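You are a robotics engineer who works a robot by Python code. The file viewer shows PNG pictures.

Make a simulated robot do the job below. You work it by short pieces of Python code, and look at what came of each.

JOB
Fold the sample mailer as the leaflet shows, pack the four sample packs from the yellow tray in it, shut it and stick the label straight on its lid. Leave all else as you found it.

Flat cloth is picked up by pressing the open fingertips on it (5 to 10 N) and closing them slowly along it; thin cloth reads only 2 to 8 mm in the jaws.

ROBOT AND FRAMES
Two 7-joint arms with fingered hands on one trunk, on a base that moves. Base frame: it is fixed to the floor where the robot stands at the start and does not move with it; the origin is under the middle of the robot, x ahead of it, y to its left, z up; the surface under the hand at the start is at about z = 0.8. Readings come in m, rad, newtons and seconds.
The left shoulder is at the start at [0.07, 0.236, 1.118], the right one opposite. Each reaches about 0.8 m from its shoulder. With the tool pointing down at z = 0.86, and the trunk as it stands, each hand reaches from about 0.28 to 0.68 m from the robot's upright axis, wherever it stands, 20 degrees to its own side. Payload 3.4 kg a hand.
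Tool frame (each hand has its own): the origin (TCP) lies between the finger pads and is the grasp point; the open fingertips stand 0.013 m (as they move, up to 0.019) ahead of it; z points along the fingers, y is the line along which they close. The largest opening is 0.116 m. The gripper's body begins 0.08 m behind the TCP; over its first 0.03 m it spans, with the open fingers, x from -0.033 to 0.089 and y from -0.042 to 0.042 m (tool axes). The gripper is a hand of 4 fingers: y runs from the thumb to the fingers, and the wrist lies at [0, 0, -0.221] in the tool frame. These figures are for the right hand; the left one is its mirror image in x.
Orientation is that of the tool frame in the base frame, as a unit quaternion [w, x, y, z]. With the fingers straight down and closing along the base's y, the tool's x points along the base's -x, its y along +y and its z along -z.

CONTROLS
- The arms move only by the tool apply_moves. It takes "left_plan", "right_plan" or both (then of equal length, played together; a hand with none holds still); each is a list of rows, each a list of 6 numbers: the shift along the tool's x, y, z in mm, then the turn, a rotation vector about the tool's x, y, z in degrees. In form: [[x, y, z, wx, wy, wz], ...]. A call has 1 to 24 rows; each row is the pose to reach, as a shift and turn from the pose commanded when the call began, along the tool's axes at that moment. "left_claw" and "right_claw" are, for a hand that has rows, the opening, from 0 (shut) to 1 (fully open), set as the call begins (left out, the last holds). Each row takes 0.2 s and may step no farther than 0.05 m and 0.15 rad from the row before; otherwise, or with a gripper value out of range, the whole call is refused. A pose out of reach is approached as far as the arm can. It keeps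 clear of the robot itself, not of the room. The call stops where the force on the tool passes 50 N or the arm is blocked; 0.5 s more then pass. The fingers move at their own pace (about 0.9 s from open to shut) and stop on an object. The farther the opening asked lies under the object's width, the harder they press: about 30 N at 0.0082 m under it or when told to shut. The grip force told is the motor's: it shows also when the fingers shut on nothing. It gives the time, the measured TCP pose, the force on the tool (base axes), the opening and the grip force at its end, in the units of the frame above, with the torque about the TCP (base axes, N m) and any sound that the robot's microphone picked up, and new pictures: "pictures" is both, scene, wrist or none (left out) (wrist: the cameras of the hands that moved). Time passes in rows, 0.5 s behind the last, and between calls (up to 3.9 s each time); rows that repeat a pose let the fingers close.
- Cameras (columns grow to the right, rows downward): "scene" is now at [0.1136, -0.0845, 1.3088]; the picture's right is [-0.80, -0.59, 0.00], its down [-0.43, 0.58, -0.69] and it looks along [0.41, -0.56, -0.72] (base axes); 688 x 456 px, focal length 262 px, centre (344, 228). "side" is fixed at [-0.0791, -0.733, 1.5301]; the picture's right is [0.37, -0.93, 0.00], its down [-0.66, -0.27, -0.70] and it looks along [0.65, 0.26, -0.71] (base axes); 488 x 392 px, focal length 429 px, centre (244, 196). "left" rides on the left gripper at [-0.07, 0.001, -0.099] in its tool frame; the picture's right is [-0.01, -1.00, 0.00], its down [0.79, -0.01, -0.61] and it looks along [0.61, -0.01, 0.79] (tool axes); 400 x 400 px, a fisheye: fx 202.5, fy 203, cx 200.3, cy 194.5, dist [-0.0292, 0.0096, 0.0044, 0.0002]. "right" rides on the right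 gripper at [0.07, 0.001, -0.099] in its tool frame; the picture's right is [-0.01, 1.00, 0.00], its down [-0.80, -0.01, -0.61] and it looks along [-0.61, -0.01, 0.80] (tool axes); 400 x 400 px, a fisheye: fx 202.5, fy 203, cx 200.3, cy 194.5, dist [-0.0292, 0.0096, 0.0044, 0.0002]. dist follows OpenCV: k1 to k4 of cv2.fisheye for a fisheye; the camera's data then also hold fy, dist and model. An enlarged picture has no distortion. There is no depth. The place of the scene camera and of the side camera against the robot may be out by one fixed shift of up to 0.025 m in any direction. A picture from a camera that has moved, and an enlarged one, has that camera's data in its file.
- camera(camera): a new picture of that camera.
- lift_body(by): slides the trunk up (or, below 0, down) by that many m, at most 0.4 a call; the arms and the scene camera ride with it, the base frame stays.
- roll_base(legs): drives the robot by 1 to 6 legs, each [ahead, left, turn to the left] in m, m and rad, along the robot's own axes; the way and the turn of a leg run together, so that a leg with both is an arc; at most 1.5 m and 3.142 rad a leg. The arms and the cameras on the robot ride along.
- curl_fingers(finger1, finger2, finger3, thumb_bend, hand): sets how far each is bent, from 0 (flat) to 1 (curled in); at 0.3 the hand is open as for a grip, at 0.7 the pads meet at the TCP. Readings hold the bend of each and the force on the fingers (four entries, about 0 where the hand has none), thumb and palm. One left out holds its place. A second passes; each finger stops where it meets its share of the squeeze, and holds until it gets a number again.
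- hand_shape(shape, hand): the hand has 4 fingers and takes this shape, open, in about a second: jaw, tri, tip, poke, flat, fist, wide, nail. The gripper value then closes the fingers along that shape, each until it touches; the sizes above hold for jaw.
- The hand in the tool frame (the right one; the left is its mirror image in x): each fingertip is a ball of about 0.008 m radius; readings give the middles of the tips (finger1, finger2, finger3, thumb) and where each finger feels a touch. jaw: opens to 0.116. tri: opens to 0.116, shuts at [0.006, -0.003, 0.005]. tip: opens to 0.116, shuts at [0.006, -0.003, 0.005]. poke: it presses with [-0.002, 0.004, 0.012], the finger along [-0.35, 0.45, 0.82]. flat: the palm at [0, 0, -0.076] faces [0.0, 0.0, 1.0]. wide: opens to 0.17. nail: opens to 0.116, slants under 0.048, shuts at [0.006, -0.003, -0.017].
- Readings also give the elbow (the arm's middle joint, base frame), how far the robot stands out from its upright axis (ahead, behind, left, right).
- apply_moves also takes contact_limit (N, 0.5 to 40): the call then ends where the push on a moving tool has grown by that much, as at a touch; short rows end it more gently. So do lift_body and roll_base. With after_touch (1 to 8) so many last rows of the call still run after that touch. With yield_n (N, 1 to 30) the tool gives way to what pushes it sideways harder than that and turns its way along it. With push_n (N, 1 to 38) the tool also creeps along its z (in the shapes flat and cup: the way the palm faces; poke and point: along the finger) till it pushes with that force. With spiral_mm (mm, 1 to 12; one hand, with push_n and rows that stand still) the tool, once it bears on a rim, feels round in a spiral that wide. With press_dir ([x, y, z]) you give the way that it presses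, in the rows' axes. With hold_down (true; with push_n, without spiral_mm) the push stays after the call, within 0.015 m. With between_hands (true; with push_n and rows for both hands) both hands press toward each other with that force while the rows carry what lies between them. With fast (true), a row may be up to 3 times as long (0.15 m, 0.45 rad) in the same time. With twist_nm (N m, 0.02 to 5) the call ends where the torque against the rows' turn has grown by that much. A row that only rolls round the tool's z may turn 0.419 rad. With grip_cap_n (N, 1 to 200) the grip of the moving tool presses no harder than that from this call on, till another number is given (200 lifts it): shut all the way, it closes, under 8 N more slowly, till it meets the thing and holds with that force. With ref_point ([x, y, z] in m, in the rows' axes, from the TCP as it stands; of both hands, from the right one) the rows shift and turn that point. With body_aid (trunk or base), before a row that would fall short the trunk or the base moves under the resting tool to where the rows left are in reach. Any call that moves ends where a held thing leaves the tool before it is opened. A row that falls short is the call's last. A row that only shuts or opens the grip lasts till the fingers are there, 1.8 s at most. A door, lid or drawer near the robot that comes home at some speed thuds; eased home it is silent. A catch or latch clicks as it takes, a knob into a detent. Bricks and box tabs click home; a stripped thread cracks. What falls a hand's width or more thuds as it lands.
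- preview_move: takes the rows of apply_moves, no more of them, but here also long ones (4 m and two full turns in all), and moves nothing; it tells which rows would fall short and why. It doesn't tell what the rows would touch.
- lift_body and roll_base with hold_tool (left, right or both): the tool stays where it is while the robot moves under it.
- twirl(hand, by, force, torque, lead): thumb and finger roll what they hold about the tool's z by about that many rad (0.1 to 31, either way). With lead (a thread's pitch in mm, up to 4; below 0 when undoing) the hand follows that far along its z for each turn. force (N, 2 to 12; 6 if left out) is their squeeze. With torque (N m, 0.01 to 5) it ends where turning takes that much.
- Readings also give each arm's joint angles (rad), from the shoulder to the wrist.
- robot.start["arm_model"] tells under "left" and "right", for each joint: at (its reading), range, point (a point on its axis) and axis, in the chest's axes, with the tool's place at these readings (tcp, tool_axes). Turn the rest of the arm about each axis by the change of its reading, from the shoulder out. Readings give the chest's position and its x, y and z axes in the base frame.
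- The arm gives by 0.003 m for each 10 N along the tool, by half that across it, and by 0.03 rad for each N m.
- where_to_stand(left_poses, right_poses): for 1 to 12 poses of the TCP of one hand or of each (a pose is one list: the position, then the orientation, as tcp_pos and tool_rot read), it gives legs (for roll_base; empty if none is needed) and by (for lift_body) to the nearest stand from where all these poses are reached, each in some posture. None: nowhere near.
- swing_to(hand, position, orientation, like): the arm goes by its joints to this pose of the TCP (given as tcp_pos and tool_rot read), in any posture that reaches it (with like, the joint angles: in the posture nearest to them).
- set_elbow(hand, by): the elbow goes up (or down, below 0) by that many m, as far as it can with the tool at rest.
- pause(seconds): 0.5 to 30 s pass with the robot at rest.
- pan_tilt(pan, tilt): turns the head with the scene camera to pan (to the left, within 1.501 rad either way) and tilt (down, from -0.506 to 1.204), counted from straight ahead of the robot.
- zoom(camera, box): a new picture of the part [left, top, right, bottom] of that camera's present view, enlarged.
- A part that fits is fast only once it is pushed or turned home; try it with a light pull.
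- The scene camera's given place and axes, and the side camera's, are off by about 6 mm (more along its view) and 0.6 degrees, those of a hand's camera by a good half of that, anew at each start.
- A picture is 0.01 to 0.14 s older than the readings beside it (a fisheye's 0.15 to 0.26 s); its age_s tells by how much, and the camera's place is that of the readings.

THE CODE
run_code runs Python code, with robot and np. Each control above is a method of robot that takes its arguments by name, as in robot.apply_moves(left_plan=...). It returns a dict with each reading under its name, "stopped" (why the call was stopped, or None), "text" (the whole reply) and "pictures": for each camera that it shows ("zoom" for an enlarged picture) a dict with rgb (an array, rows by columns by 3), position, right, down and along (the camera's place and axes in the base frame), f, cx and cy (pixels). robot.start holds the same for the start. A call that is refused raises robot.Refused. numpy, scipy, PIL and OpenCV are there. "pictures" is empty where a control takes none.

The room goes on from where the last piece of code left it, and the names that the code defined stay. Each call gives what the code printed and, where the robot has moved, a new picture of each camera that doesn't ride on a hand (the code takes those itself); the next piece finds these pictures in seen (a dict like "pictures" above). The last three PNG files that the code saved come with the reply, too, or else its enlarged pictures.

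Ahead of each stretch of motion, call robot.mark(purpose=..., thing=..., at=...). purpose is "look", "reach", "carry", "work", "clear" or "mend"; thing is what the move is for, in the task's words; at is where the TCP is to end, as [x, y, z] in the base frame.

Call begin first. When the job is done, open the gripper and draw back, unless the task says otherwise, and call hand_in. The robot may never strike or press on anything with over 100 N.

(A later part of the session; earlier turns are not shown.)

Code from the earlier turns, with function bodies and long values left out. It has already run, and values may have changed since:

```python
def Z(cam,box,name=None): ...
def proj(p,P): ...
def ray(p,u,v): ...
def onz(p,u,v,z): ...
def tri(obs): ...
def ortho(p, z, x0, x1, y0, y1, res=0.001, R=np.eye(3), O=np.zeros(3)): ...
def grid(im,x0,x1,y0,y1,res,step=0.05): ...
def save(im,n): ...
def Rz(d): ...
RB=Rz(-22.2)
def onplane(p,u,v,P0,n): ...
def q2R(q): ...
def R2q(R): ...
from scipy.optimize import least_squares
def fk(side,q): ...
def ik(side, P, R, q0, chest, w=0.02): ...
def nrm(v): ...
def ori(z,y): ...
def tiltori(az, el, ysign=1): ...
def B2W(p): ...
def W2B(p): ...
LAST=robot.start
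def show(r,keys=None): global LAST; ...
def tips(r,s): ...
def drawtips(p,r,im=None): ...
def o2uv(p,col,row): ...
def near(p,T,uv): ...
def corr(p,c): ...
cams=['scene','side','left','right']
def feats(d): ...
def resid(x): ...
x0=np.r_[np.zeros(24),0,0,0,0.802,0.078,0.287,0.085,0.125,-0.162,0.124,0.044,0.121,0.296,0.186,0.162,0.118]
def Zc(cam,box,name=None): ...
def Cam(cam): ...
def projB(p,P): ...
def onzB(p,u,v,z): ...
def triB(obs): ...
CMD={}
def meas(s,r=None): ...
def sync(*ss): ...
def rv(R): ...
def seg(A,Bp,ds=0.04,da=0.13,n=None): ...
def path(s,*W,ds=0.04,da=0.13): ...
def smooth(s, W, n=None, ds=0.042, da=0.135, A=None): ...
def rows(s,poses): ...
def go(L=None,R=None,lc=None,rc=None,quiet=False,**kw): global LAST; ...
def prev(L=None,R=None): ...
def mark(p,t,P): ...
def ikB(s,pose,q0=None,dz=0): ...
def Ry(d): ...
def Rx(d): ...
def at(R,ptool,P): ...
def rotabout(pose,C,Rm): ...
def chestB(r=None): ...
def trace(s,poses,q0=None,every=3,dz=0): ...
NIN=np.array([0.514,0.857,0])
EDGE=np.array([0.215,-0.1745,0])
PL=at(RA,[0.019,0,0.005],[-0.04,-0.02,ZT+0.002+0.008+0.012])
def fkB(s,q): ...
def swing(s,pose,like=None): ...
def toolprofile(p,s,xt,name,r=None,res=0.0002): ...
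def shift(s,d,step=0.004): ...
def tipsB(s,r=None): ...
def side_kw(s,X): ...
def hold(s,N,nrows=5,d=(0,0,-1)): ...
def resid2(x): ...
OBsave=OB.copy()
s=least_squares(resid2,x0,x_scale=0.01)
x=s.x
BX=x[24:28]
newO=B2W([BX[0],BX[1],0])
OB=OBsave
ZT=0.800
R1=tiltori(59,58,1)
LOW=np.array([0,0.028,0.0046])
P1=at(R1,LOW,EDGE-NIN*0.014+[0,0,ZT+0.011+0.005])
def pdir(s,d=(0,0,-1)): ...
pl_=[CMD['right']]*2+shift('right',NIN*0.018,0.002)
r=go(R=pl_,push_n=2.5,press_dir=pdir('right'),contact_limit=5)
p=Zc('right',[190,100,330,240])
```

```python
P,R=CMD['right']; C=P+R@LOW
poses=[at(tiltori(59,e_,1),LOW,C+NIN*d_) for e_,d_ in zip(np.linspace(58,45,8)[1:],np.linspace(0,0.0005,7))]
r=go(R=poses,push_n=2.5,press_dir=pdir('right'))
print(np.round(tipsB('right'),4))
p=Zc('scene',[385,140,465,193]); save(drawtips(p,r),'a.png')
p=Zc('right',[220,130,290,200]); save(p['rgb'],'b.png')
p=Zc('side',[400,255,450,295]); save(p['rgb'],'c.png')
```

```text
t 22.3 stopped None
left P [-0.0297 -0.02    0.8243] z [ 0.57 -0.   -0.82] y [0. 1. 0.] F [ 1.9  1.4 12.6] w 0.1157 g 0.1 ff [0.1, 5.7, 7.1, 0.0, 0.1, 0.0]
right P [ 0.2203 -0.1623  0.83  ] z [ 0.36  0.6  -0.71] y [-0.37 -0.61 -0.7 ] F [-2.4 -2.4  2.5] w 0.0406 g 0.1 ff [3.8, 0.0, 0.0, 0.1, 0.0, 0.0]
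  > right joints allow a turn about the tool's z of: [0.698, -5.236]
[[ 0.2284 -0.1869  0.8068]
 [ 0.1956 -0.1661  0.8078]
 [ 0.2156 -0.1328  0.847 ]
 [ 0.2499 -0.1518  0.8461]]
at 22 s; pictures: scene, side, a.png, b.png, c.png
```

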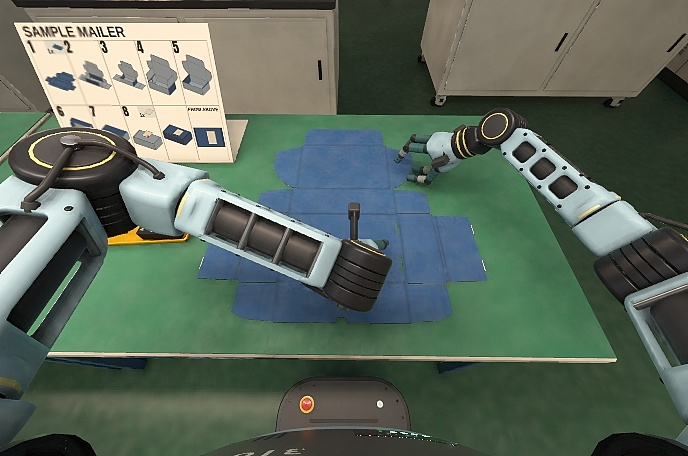

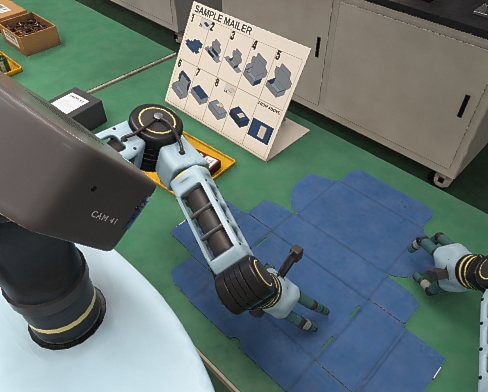

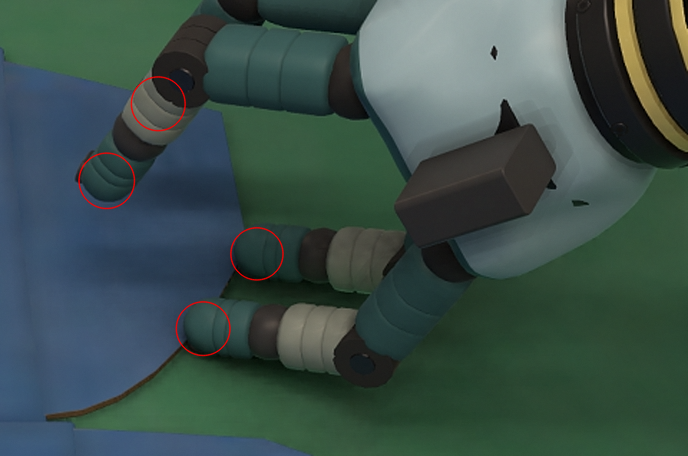

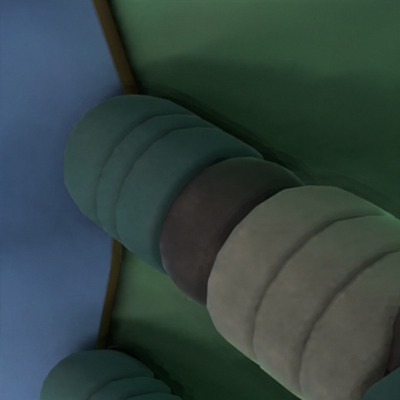

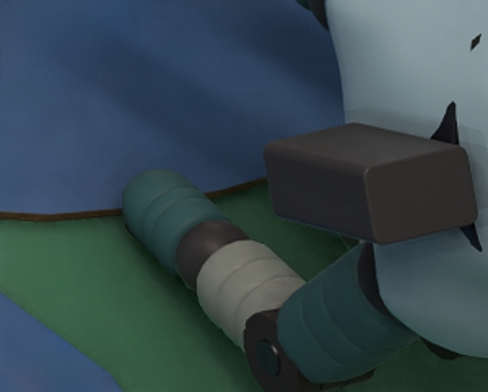

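```python
mark('work','lid side flap edge (lift it)',CMD['right'][0]+[0,0,0.012])
r=go(R=shift('right',[0,0,0.008],0.001),push_n=2.5,press_dir=pdir('right',NIN))
print(np.round(tipsB('right'),4))
p=Zc('scene',[375,135,465,195]); save(drawtips(p,r),'a.png')
p=Zc('right',[190,100,330,240]); save(p['rgb'],'b.png')
p=Zc('side',[380,235,460,299]); save(p['rgb'],'c.png')
```

```text
t 24.7 stopped None
left P [-0.0293 -0.0198  0.8252] z [ 0.57  0.   -0.82] y [0. 1. 0.] F [ 1.  -0.5 12.3] w 0.1158 g 0.1 ff [0.0, 7.0, 5.4, 0.1, 0.0, 0.0]
right P [ 0.2218 -0.162   0.8375] z [ 0.36  0.6  -0.71] y [-0.37 -0.61 -0.7 ] F [0.6 0.7 0.1] w 0.0406 g 0.0 ff [0.0, 0.1, 0.1, 0.0, 0.0, 0.0]
  > right joints allow a turn about the tool's z of: [0.524, -5.236]
[[ 0.229  -0.186   0.8146]
 [ 0.197  -0.1657  0.8154]
 [ 0.2172 -0.1326  0.8546]
 [ 0.2515 -0.1516  0.8536]]
at 25 s; pictures: scene, side, a.png, b.png, c.png
```

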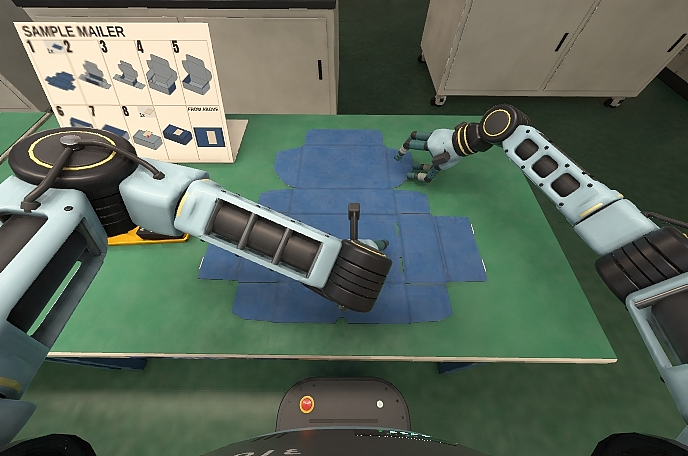

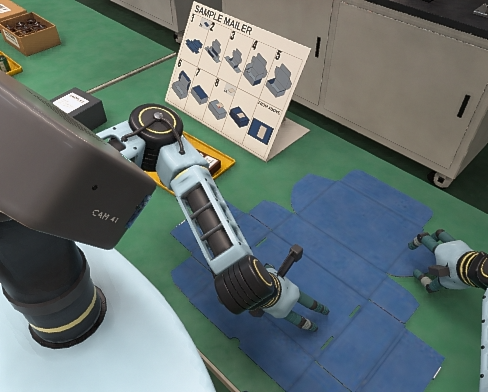

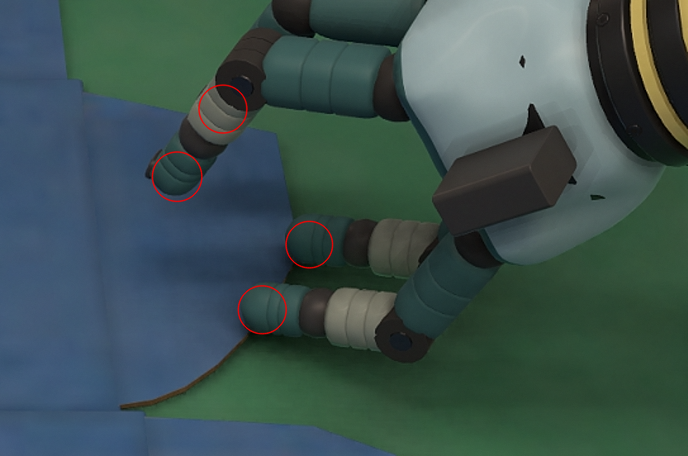

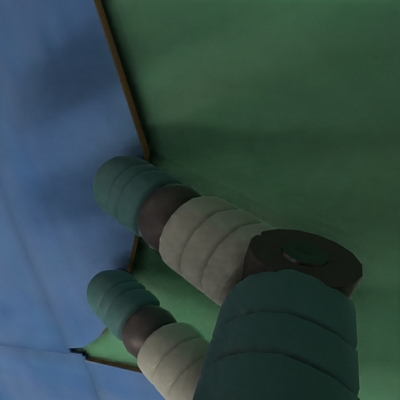

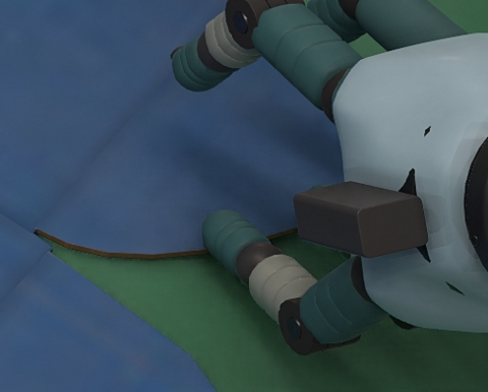

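```python
ps=Zc('scene',[375,135,465,195]); pr_=Zc('right',[130,40,350,260]); pd=Zc('side',[380,215,470,299])
ext=(0.13,0.33,-0.23,-0.09)
ims=[grid(ortho(p,0.802,*ext,res=0.0003,R=RB,O=OB),*ext,0.0003,0.02) for p in (ps,pr_,pd)]
save(np.hstack(ims),'a.png')
```

```text
at 25 s; pictures: a.png
```

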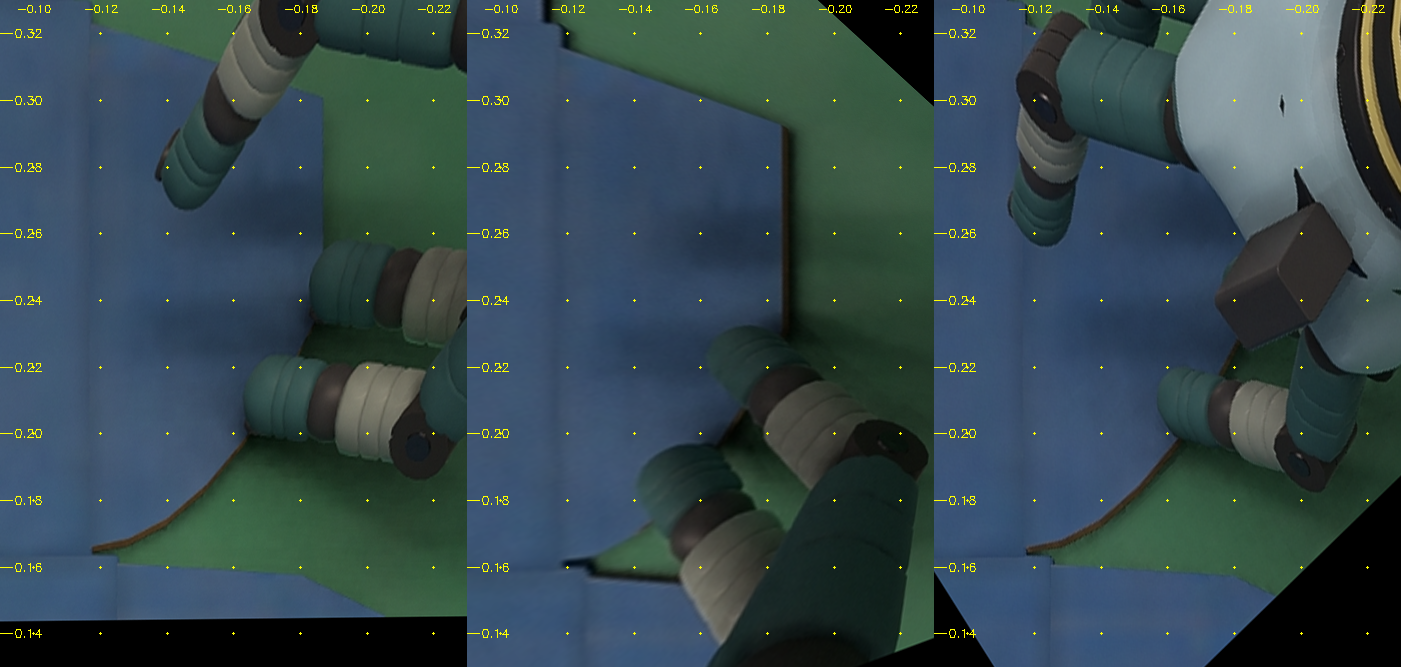

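```python
print(LAST['text'])
```

```text
time: 24.7
left_tcp_pos: [0.3574, -0.6486, 0.8252]
left_tool_rot: [0.294, 0.184, 0.936, -0.057]
left_contact_force: [0.7, -0.8, 12.3]
left_still pressing with: 14
left_torque: [0.2, 0.05, 0.12]
left_gripper_width: 0.1158
left_grasp_force: 0.1
left_shape: jaw
left_bend: [0.3, 0.3, 0.29, 0.3]
left_finger forces: [0.0, 7.0, 5.4, 0.1, 0.0, 0.0]
left_fingertips: [[-0.0194, 0.0658, 0.0053], [0.0186, 0.0657, 0.0043], [0.0189, -0.0661, 0.0049], [-0.0184, -0.0659, 0.0048]]
left_touch: [-, [0.0234, 0.072, 0.0103], [0.0227, -0.072, 0.0104], -]
left_joint angles: [1.485, 0.227, -1.878, 2.093, -2.388, 1.555, 0.398]
left_elbow: [0.4093, -0.3588, 1.0842]
right_tcp_pos: [0.5362, -0.8751, 0.8375]
right_tool_rot: [-0.34, 0.826, -0.417, 0.17]
right_contact_force: [0.8, 0.4, 0.1]
right_torque: [-0.02, -0.01, 0.01]
right_gripper_width: 0.0406
right_grasp_force: 0.0
right_shape: jaw
right_bend: [0.57, 0.56, 0.56, 0.56]
right_finger forces: [0.0, 0.1, 0.1, 0.0, 0.0, 0.0]
right_fingertips: [[0.0187, 0.028, 0.0044], [-0.0192, 0.027, 0.0045], [-0.0193, -0.0281, 0.0038], [0.0199, -0.0286, 0.0056]]
right_joint angles: [0.976, 0.649, -0.935, 1.185, 1.573, -1.0, 2.356]
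right_elbow: [0.1052, -0.9443, 1.0032]
right joints allow a turn about the tool's z of: [0.524, -5.236]
trunk travel left (down, up): [-0.623, 0.317]
robot x, y, heading: [-0.0077, -0.4874, -0.373]
stands out: [0.688, 0.263, 0.337, 0.458]
chest position: [-0.0041, -0.4875, 1.1161]
chest axes: [[0.9308, -0.3655, -0.0021], [0.3655, 0.9308, 0.0007], [0.0017, -0.0014, 1.0]]
head pan, tilt: [0.0, 0.977]
at 25 s; pictures: none, as the robot has not moved
```

```python
def touch(s,r=None):
    r=r or LAST; R=meas(s,r)[1]; T=r.get(s+'_touch')
    if T is None: print(s,'no touch'); return
    for i,t in enumerate(T):
        if isinstance(t,(list,tuple,np.ndarray)):
            d=np.array(t)-np.array(r[s+'_fingertips'][i]); print(s,i,'rel tool',np.round(d*1000,1),'rel B',np.round(R@d*1000,1),'abs',np.round(meas(s,r)[0]+R@np.array(t),4),'N',r[s+'_finger forces'][i])
touch('left')
mark('mend','lid side flap edge (get the nails under it)',CMD['right'][0]-[0,0,0.008])
r=hold('left',24,3)
P,R=CMD['right']; C=P+R@LOW; R1=tiltori(59,48,1)
W=[at(R1,LOW,C-NIN*0.007-[0,0,0.002]),at(R1,LOW,np.r_[(C-NIN*0.007)[:2],0.8085])]
r=go(R=path('right',*W,ds=0.004),quiet=True)
r=go(R=[CMD['right']]*4,push_n=5,press_dir=pdir('right'))
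print(np.round(tipsB('right'),4)); touch('right')
```

```text
left 1 rel tool [4.8 6.3 6. ] rel B [-0.5  6.3 -7.7] abs [-0.0426  0.0522  0.8035] N 7.0
left 2 rel tool [ 3.8 -5.9  5.5] rel B [ 0.  -5.9 -6.7] abs [-0.042  -0.0918  0.8036] N 5.4
t 25.9 stopped None
left P [-0.0292 -0.0199  0.8233] z [ 0.57 -0.   -0.82] y [0. 1. 0.] F [ 2.1  1.8 25.4] w 0.1157 g 0.0 ff [0.1, 12.0, 13.5, 0.1, 0.0, 0.0]
right P [ 0.2199 -0.1598  0.8378] z [ 0.36  0.6  -0.71] y [-0.37 -0.61 -0.7 ] F [-0.4  0.1  0. ] w 0.0407 g 0.0 ff [0.0, 0.0, 0.0, 0.1, 0.0, 0.0]
  > left joints allow a turn about the tool's z of: [3.84, -2.967]
t 29.5 stopped None
left P [-0.0295 -0.0197  0.8235] z [ 0.57 -0.   -0.82] y [ 0.  1. -0.] F [ 3.3  0.8 24.8] w 0.1159 g 0.1 ff [0.0, 12.4, 12.1, 0.0, 0.0, 0.0]
right P [ 0.2185 -0.166   0.8283] z [ 0.35  0.58 -0.74] y [-0.38 -0.64 -0.67] F [-0.9 -1.3  5.9] w 0.0398 g 0.1 ff [2.9, 2.7, 0.0, 0.0, 0.1, 0.0]
  > right joints allow a turn about the tool's z of: [0.524, -5.236]
[[ 0.2262 -0.1907  0.807 ]
 [ 0.1933 -0.1715  0.8078]
 [ 0.2138 -0.1361  0.8444]
 [ 0.2483 -0.1548  0.8435]]
right 0 rel tool [-2.2  1.7  9. ] rel B [ 0.6  5.2 -7.8] abs [ 0.2268 -0.1855  0.7992] N 2.9
right 1 rel tool [-0.4  1.   9.7] rel B [ 2.7  5.2 -7.8] abs [ 0.1959 -0.1663  0.7999] N 2.7
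at 29 s; pictures: scene, side
```

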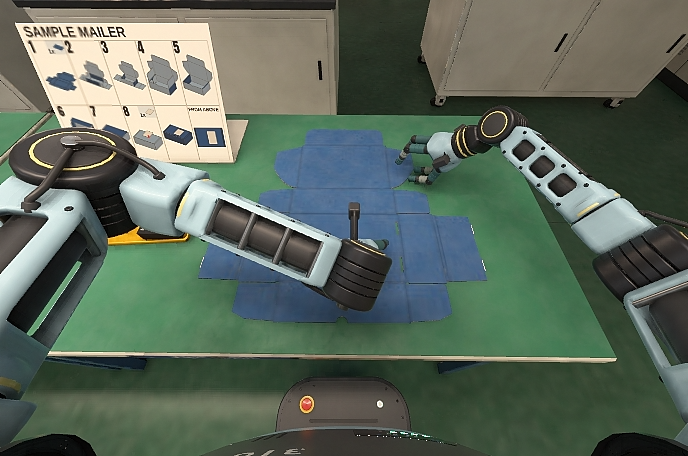

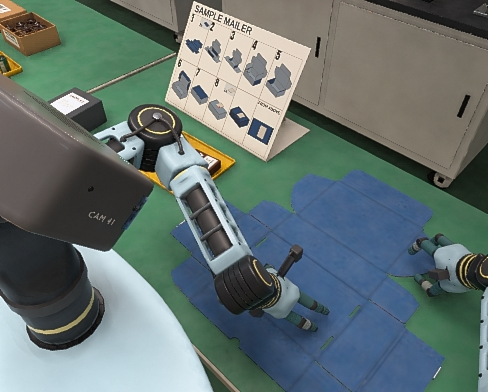

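```python
mark('work','lid side flap edge (get the nails under it)',CMD['right'][0]+NIN*0.008)
r=go(R=shift('right',NIN*0.008,0.001),push_n=5,press_dir=pdir('right'))
print(np.round(tipsB('right'),4)); touch('right')
p=Zc('scene',[385,150,445,190]); save(drawtips(p,r),'a.png')
p=Zc('right',[220,130,290,200]); save(p['rgb'],'b.png')
p=Zc('side',[400,255,450,295]); save(p['rgb'],'c.png')
```

```text
t 31.6 stopped None
left P [-0.0295 -0.0197  0.8234] z [ 0.58 -0.   -0.82] y [0. 1. 0.] F [ 3.2  2.6 22.9] w 0.1159 g 0.0 ff [0.0, 11.6, 12.4, 0.1, 0.1, 0.0]
right P [ 0.2217 -0.1608  0.8323] z [ 0.35  0.57 -0.74] y [-0.38 -0.64 -0.67] F [-3.4 -3.8  7.7] w 0.0416 g 0.1 ff [5.3, 3.7, 0.0, 0.0, 0.0, 0.1]
  > right joints allow a turn about the tool's z of: [0.524, -5.236]
[[ 0.2283 -0.1863  0.8083]
 [ 0.1957 -0.1679  0.8089]
 [ 0.217  -0.1307  0.8482]
 [ 0.2515 -0.1495  0.8474]]
right 0 rel tool [-1.3  1.2  7.1] rel B [ 0.9  4.  -6.1] abs [ 0.2292 -0.1823  0.8022] N 5.3
right 1 rel tool [-2.   2.5 10. ] rel B [ 0.8  5.2 -9.1] abs [ 0.1965 -0.1627  0.7998] N 3.7
at 32 s; pictures: scene, side, a.png, b.png, c.png
```

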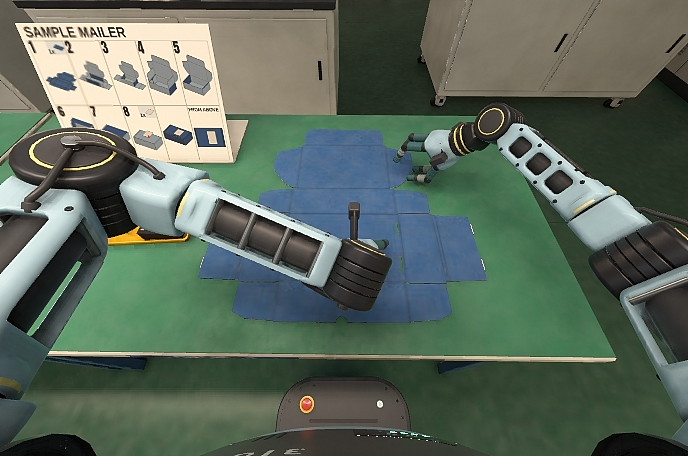

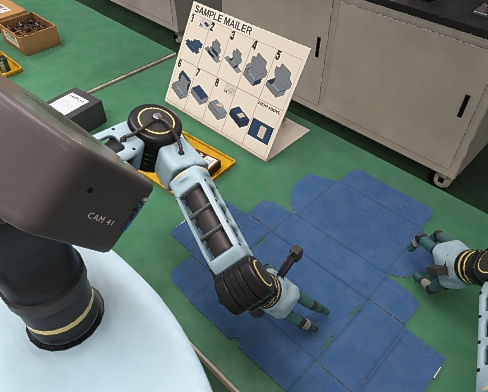

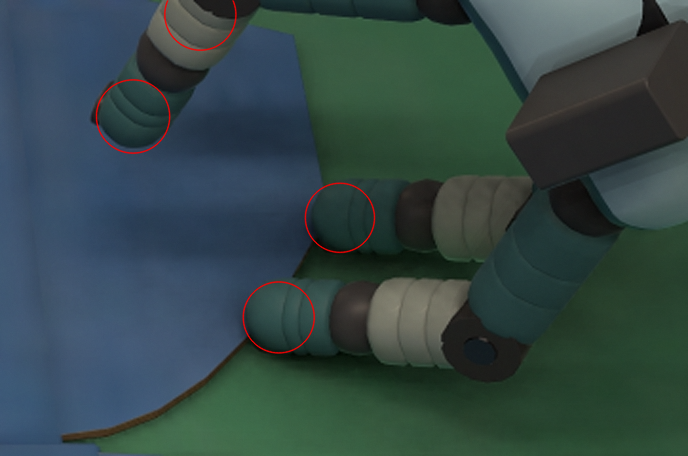

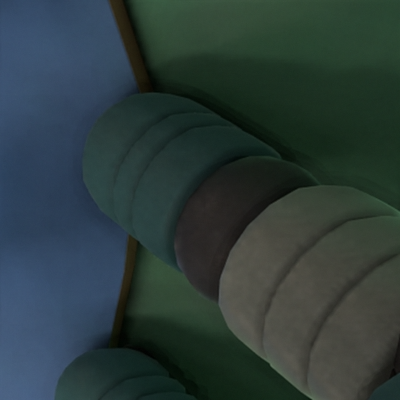

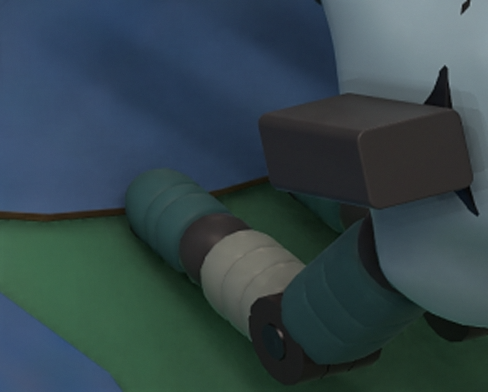

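```python
mark('work','lid side flap edge (lift it)',CMD['right'][0]+[0,0,0.008])
r=go(R=shift('right',np.array([0,0,0.008])+NIN*0.001,0.001))
print(np.round(tipsB('right'),4)); touch('right')
p=Zc('scene',[385,150,445,190]); save(drawtips(p,r),'a.png')
p=Zc('right',[220,130,290,200]); save(p['rgb'],'b.png')
p=Zc('side',[400,255,450,295]); save(p['rgb'],'c.png')
```

```text
OFF right [-0.      0.0011 -0.0045] [ 0.001  0.002 -0.001]
t 33.8 stopped None
left P [-0.0295 -0.0197  0.8234] z [ 0.57  0.   -0.82] y [-0.  1. -0.] F [ 1.3  2.7 24.1] w 0.1159 g 0.1 ff [0.0, 11.6, 12.7, 0.0, 0.0, 0.0]
right P [ 0.2222 -0.1588  0.8358] z [ 0.34  0.57 -0.74] y [-0.38 -0.64 -0.67] F [-3.3 -3.9 -0.9] w 0.0415 g 0.0 ff [4.1, 1.2, 0.0, 0.0, 0.0, 0.1]
  > right joints allow a turn about the tool's z of: [0.524, -5.236]
[[ 0.2288 -0.1844  0.8118]
 [ 0.1974 -0.1645  0.8123]
 [ 0.2175 -0.1288  0.8517]
 [ 0.252  -0.1475  0.8508]]
right 0 rel tool [-4.   2.1  7.4] rel B [-1.7  4.9 -6.9] abs [ 0.2271 -0.1794  0.8049] N 4.1
right 1 rel tool [4.7 1.6 7.3] rel B [ 5.9  0.8 -6.5] abs [ 0.2033 -0.1637  0.8058] N 1.2
at 34 s; pictures: scene, side, a.png, b.png, c.png
```

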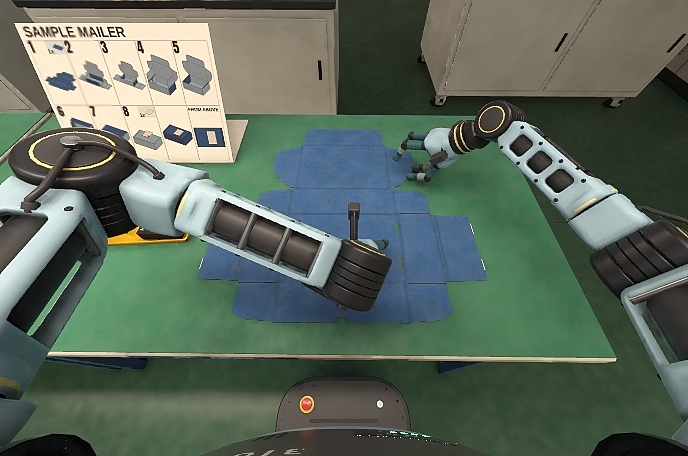

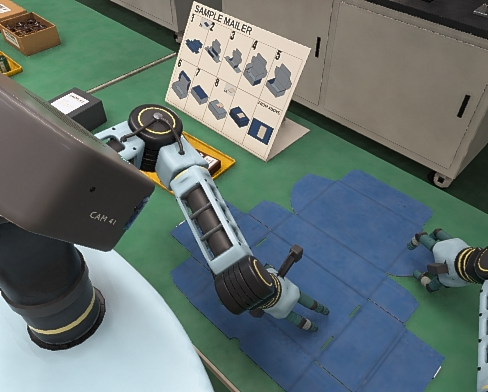

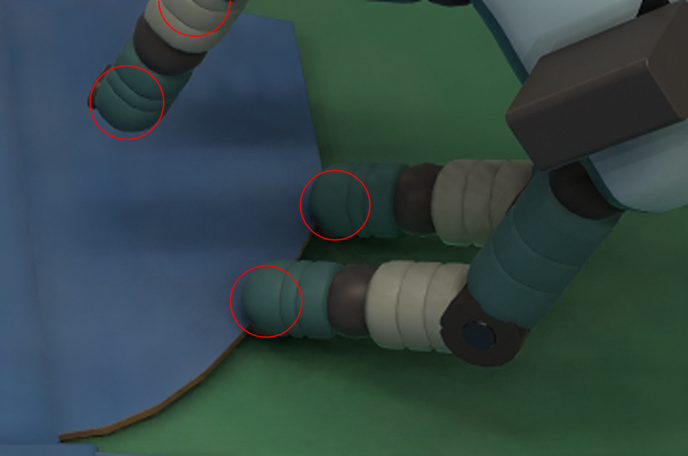

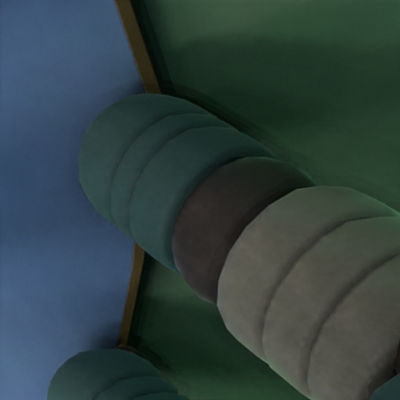

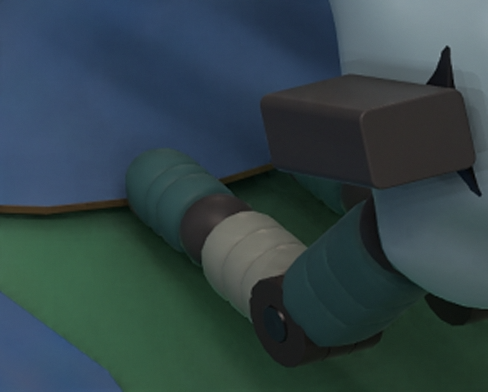

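```python
sync('right')
r=go(R=shift('right',np.array([0,0.0012,0.014]),0.002))
print(np.round(tipsB('right'),4)); touch('right')
p=Zc('scene',[330,120,470,213]); save(drawtips(p,r),'a.png')
p=Zc('right',[100,40,340,280]); save(p['rgb'],'b.png')
p=Zc('side',[340,190,470,295]); save(p['rgb'],'c.png')
```

```text
t 35.9 stopped None
left P [-0.0304 -0.0191  0.8246] z [ 0.57  0.   -0.82] y [-0.  1.  0.] F [ 2.5  0.9 24.9] w 0.1158 g 0.1 ff [0.0, 12.7, 11.7, 0.0, 0.0, 0.0]
right P [ 0.2217 -0.1561  0.8519] z [ 0.35  0.58 -0.74] y [-0.37 -0.64 -0.67] F [ 0.3 -0.1  0. ] w 0.0403 g 0.1 ff [0.1, 0.0, 0.0, 0.0, 0.0, 0.0]
  > right joints allow a turn about the tool's z of: [0.524, -5.411]
[[ 0.2292 -0.1807  0.8295]
 [ 0.1961 -0.1614  0.829 ]
 [ 0.2169 -0.1262  0.868 ]
 [ 0.2515 -0.1448  0.8672]]
right no touch
at 36 s; pictures: scene, side, a.png, b.png, c.png
```

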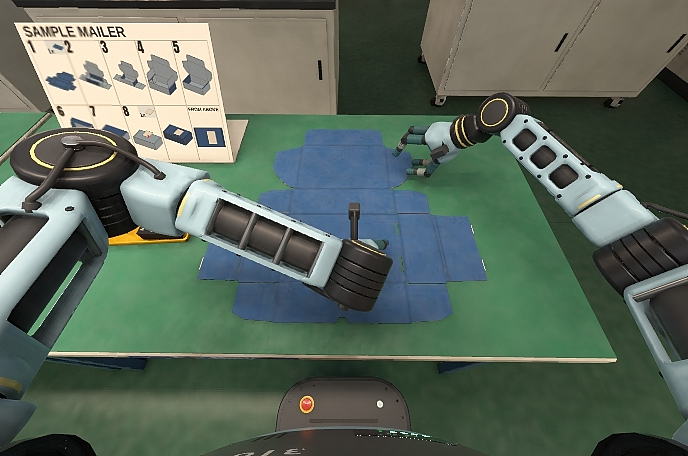

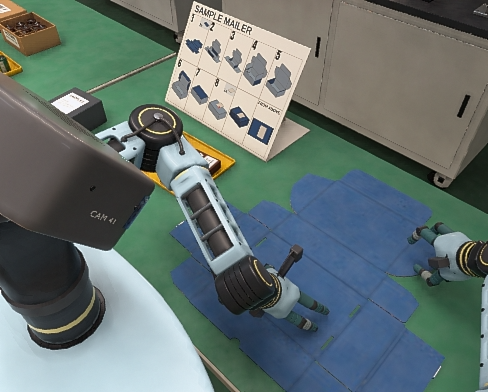

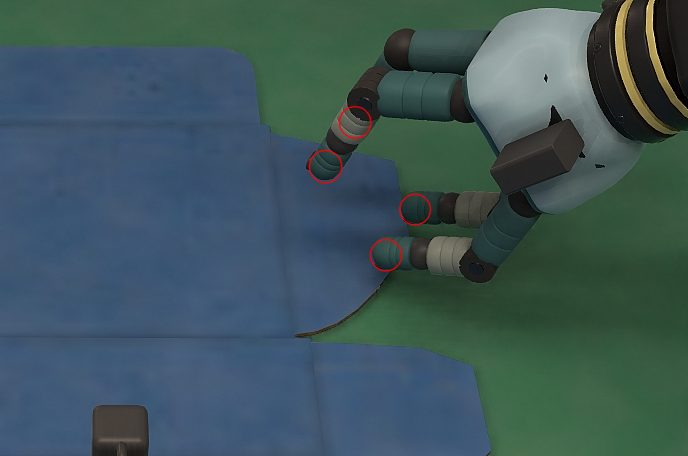

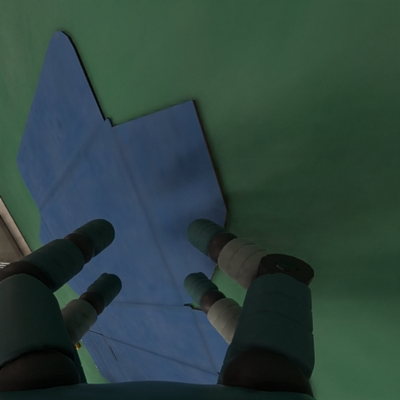

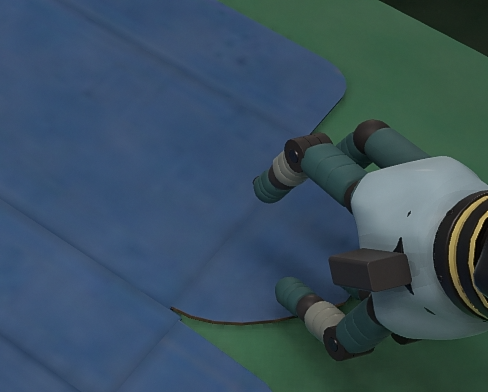

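```python
ps=Zc('scene',[340,120,440,200]); pr_=Zc('right',[100,40,340,280]); pd=Zc('side',[370,190,470,295])
ext=(0.13,0.42,-0.23,-0.07)
ims=[grid(ortho(p,0.802,*ext,res=0.00035,R=RB,O=OB),*ext,0.00035,0.02) for p in (ps,pr_,pd)]
save(np.hstack(ims),'a.png')
p=Zc('scene',[185,115,500,335]); ext=(-0.19,0.43,-0.32,0.32)
save(grid(ortho(p,0.802,*ext,res=0.0006,R=RB,O=OB),*ext,0.0006,0.05),'b.png')
```

```text
at 36 s; pictures: a.png, b.png
```

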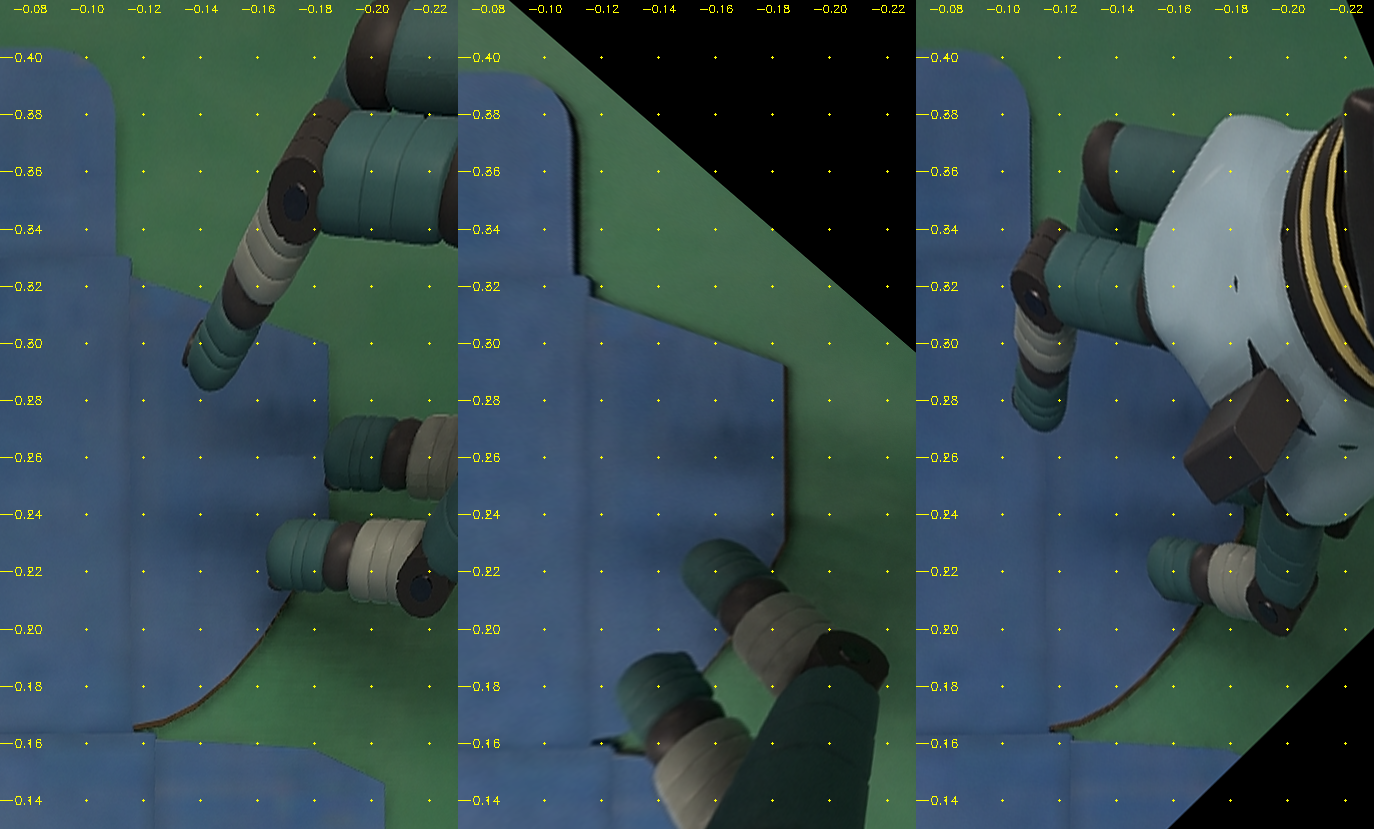

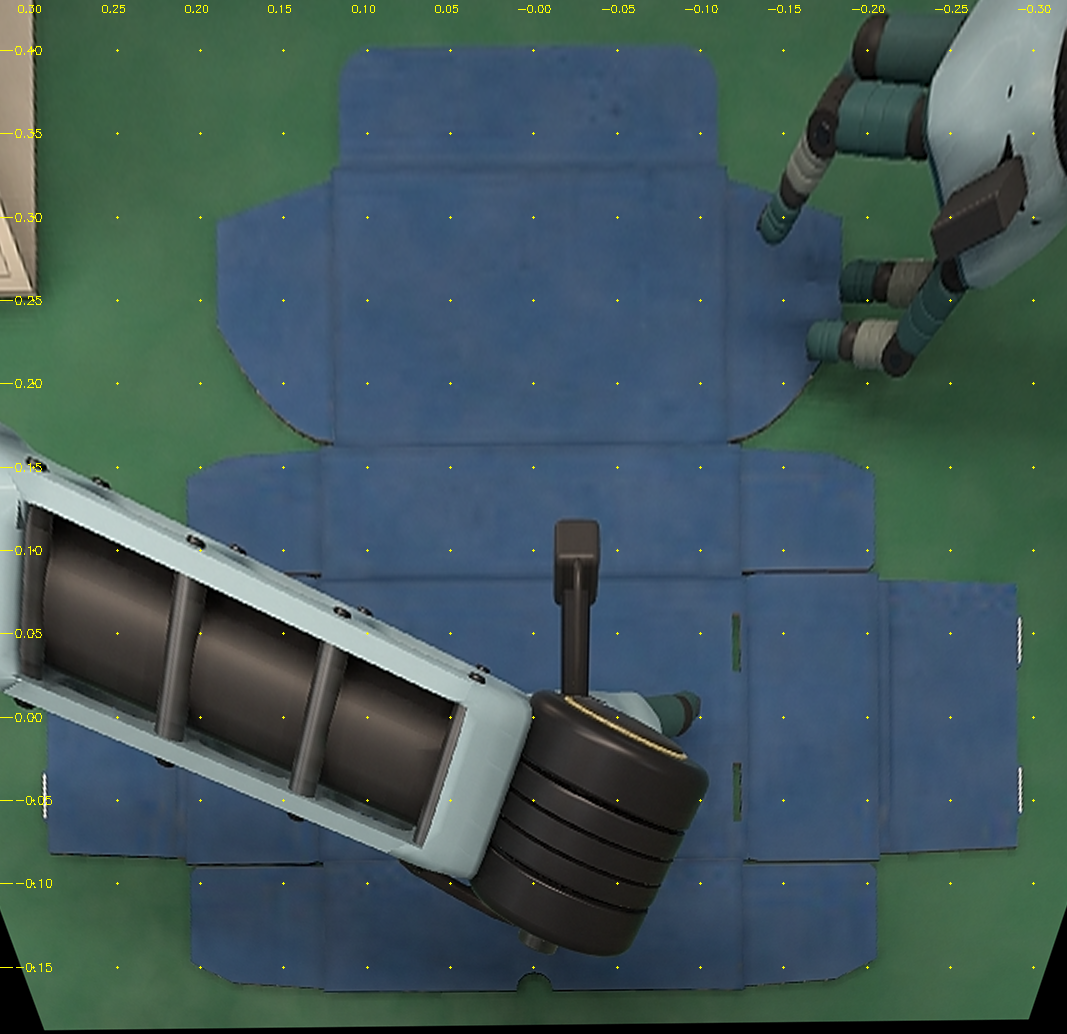

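```python
NAIL=np.array([0,0.0294,0.0140])
mark('mend','lid side flap edge (get the nails under it)',[0.218,-0.166,0.829])
r=hold('left',30,2)
R1=tiltori(59,47,1)
E0=EDGE+np.array([-0.001,0.003,0])
W=[at(R1,NAIL,E0-NIN*0.006+[0,0,0.810]),at(R1,NAIL,E0-NIN*0.005+[0,0,0.8010])]
r=go(R=smooth('right',W,ds=0.006),quiet=True)
r=go(R=[CMD['right']]*2+shift('right',NIN*0.009,0.0015),push_n=4,press_dir=pdir('right'))
print(np.round(tipsB('right'),4)); touch('right'); print(meas('right')[0]+meas('right')[1]@NAIL)
```

```text
t 36.5 stopped None
left P [-0.0305 -0.0193  0.8245] z [ 0.57  0.   -0.82] y [-0.  1.  0.] F [ 3.5  1.7 30. ] w 0.1157 g 0.1 ff [0.1, 15.3, 14.4, 0.1, 0.1, 0.2]
right P [ 0.2215 -0.1562  0.8523] z [ 0.35  0.58 -0.74] y [-0.37 -0.64 -0.67] F [-0.4 -0.5 -0.7] w 0.0403 g 0.1 ff [0.0, 0.1, 0.0, 0.1, 0.0, 0.0]
  > left joints allow a turn about the tool's z of: [3.84, -2.967]
t 40.0 stopped None
left P [-0.0306 -0.0194  0.8246] z [ 0.57  0.   -0.82] y [-0.  1.  0.] F [ 4.7  1.7 29.2] w 0.1159 g 0.0 ff [0.1, 14.6, 15.1, 0.0, 0.0, 0.0]
right P [ 0.2222 -0.1602  0.8317] z [ 0.36  0.58 -0.73] y [-0.38 -0.63 -0.68] F [-4.6 -6.   7.7] w 0.0413 g 0.1 ff [5.7, 4.1, 0.0, 0.1, 0.0, 0.0]
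  > right joints allow a turn about the tool's z of: [0.524, -5.236]
[[ 0.2293 -0.1855  0.8085]
 [ 0.1969 -0.1658  0.8072]
 [ 0.2177 -0.1304  0.848 ]
 [ 0.252  -0.1494  0.8471]]
right 0 rel tool [-1.2  0.5  8.6] rel B [ 1.8  5.3 -6.6] abs [ 0.2311 -0.1802  0.8019] N 5.7
right 1 rel tool [-0.2  1.6  7. ] rel B [ 1.7  3.2 -6.2] abs [ 0.1986 -0.1627  0.8009] N 4.1
[ 0.21606172 -0.17052167  0.80142364]
at 40 s; pictures: scene, side
```

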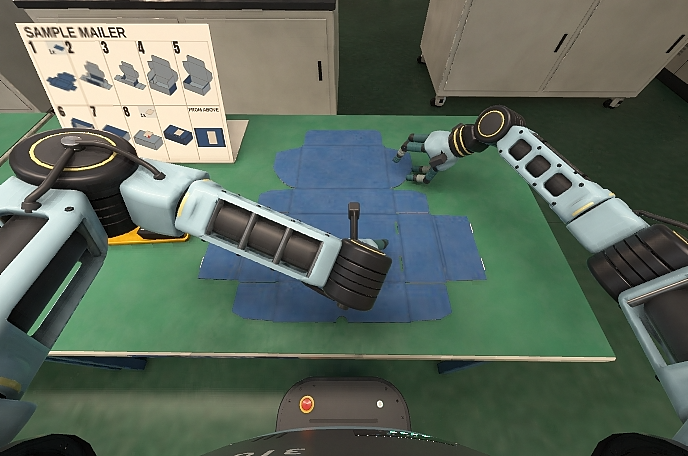

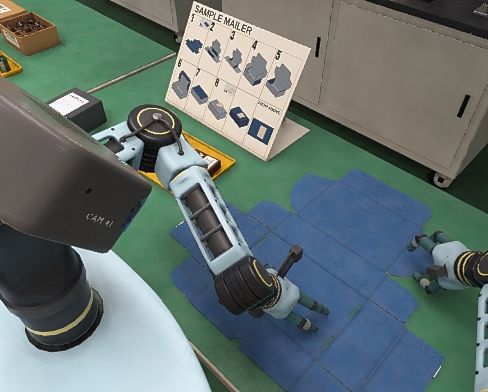

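```python
P,R=CMD['right']; N0=P+R@NAIL
hs=[2,4,5.5,7,8.5,10,11.5,13,15,17,19,21,23,25.5,28,31,34,37,40]
poses=[]
for h in hs:
    he=max(0,h-4)/1000; rr=0.058
    poses.append(at(tiltori(59,np.interp(h,[5,19],[47,33]),1),NAIL,N0+[0,rr-np.sqrt(rr*rr-he*he),h/1000]))
mark('work','lid side flap (lift it)',poses[-1][0])
r=go(R=poses,push_n=6,press_dir=pdir('right',NIN))
print(np.round(tipsB('right'),4)); touch('right')
p=Zc('scene',[330,110,470,203]); save(drawtips(p,r),'a.png')
p=Zc('right',[60,20,360,320]); save(p['rgb'],'b.png')
p=Zc('side',[340,180,470,285]); save(p['rgb'],'c.png')
```

```text
t 44.3 stopped None
left P [-0.0307 -0.0187  0.8246] z [ 0.57  0.01 -0.82] y [-0.01  1.    0.  ] F [ 1.4  1.6 29.9] w 0.1159 g 0.0 ff [0.1, 15.3, 14.9, 0.0, 0.0, 0.1]
right P [ 0.2201 -0.149   0.8722] z [ 0.43  0.73 -0.54] y [-0.28 -0.46 -0.84] F [ 0.5 -0.3  0.5] w 0.04 g 0.1 ff [0.0, 0.0, 0.0, 0.0, 0.0, 0.0]
  > right joints allow a turn about the tool's z of: [0.698, -5.236]
[[ 0.2312 -0.1679  0.846 ]
 [ 0.1982 -0.1485  0.8461]
 [ 0.2128 -0.1234  0.8939]
 [ 0.2475 -0.1418  0.8932]]
right no touch
at 44 s; pictures: scene, side, a.png, b.png, c.png
```

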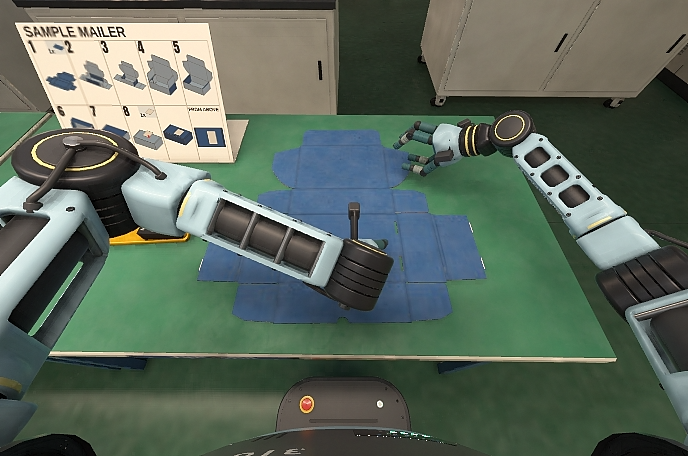

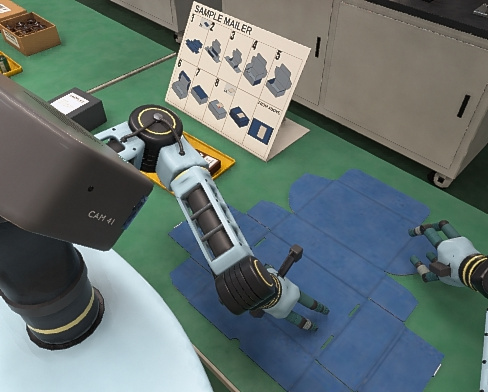

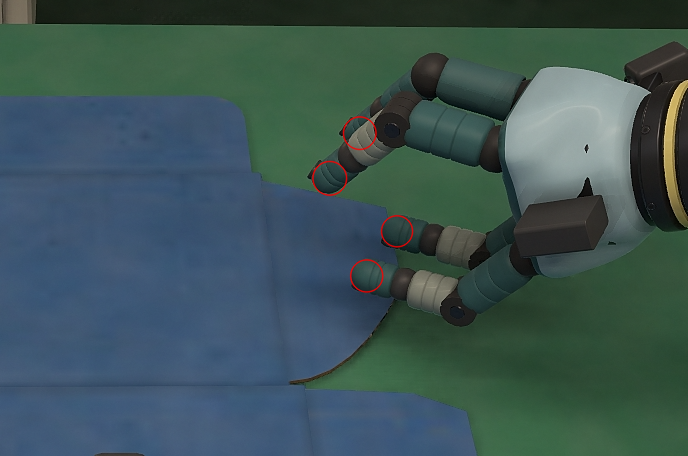

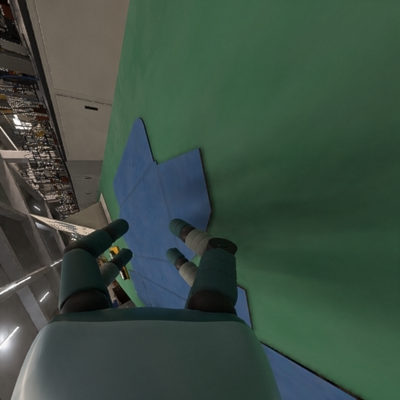

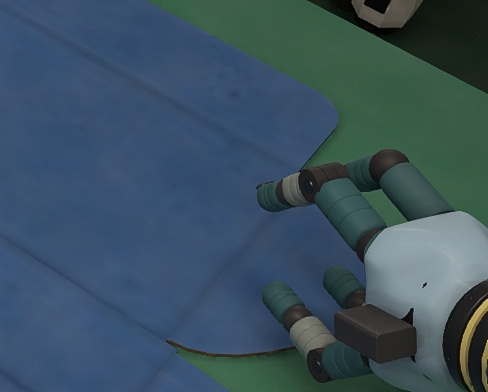

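```python
ps=Zc('scene',[340,120,440,200]); pd=Zc('side',[370,190,470,295])
ext=(0.13,0.42,-0.23,-0.07)
ims=[grid(ortho(p,0.802,*ext,res=0.00035,R=RB,O=OB),*ext,0.00035,0.02) for p in (ps,pd)]
save(np.hstack(ims),'a.png')
p=Zc('scene',[185,115,500,335]); ext=(-0.19,0.43,-0.32,0.32)
save(grid(ortho(p,0.802,*ext,res=0.0006,R=RB,O=OB),*ext,0.0006,0.05),'b.png')
```

```text
at 44 s; pictures: a.png, b.png
```

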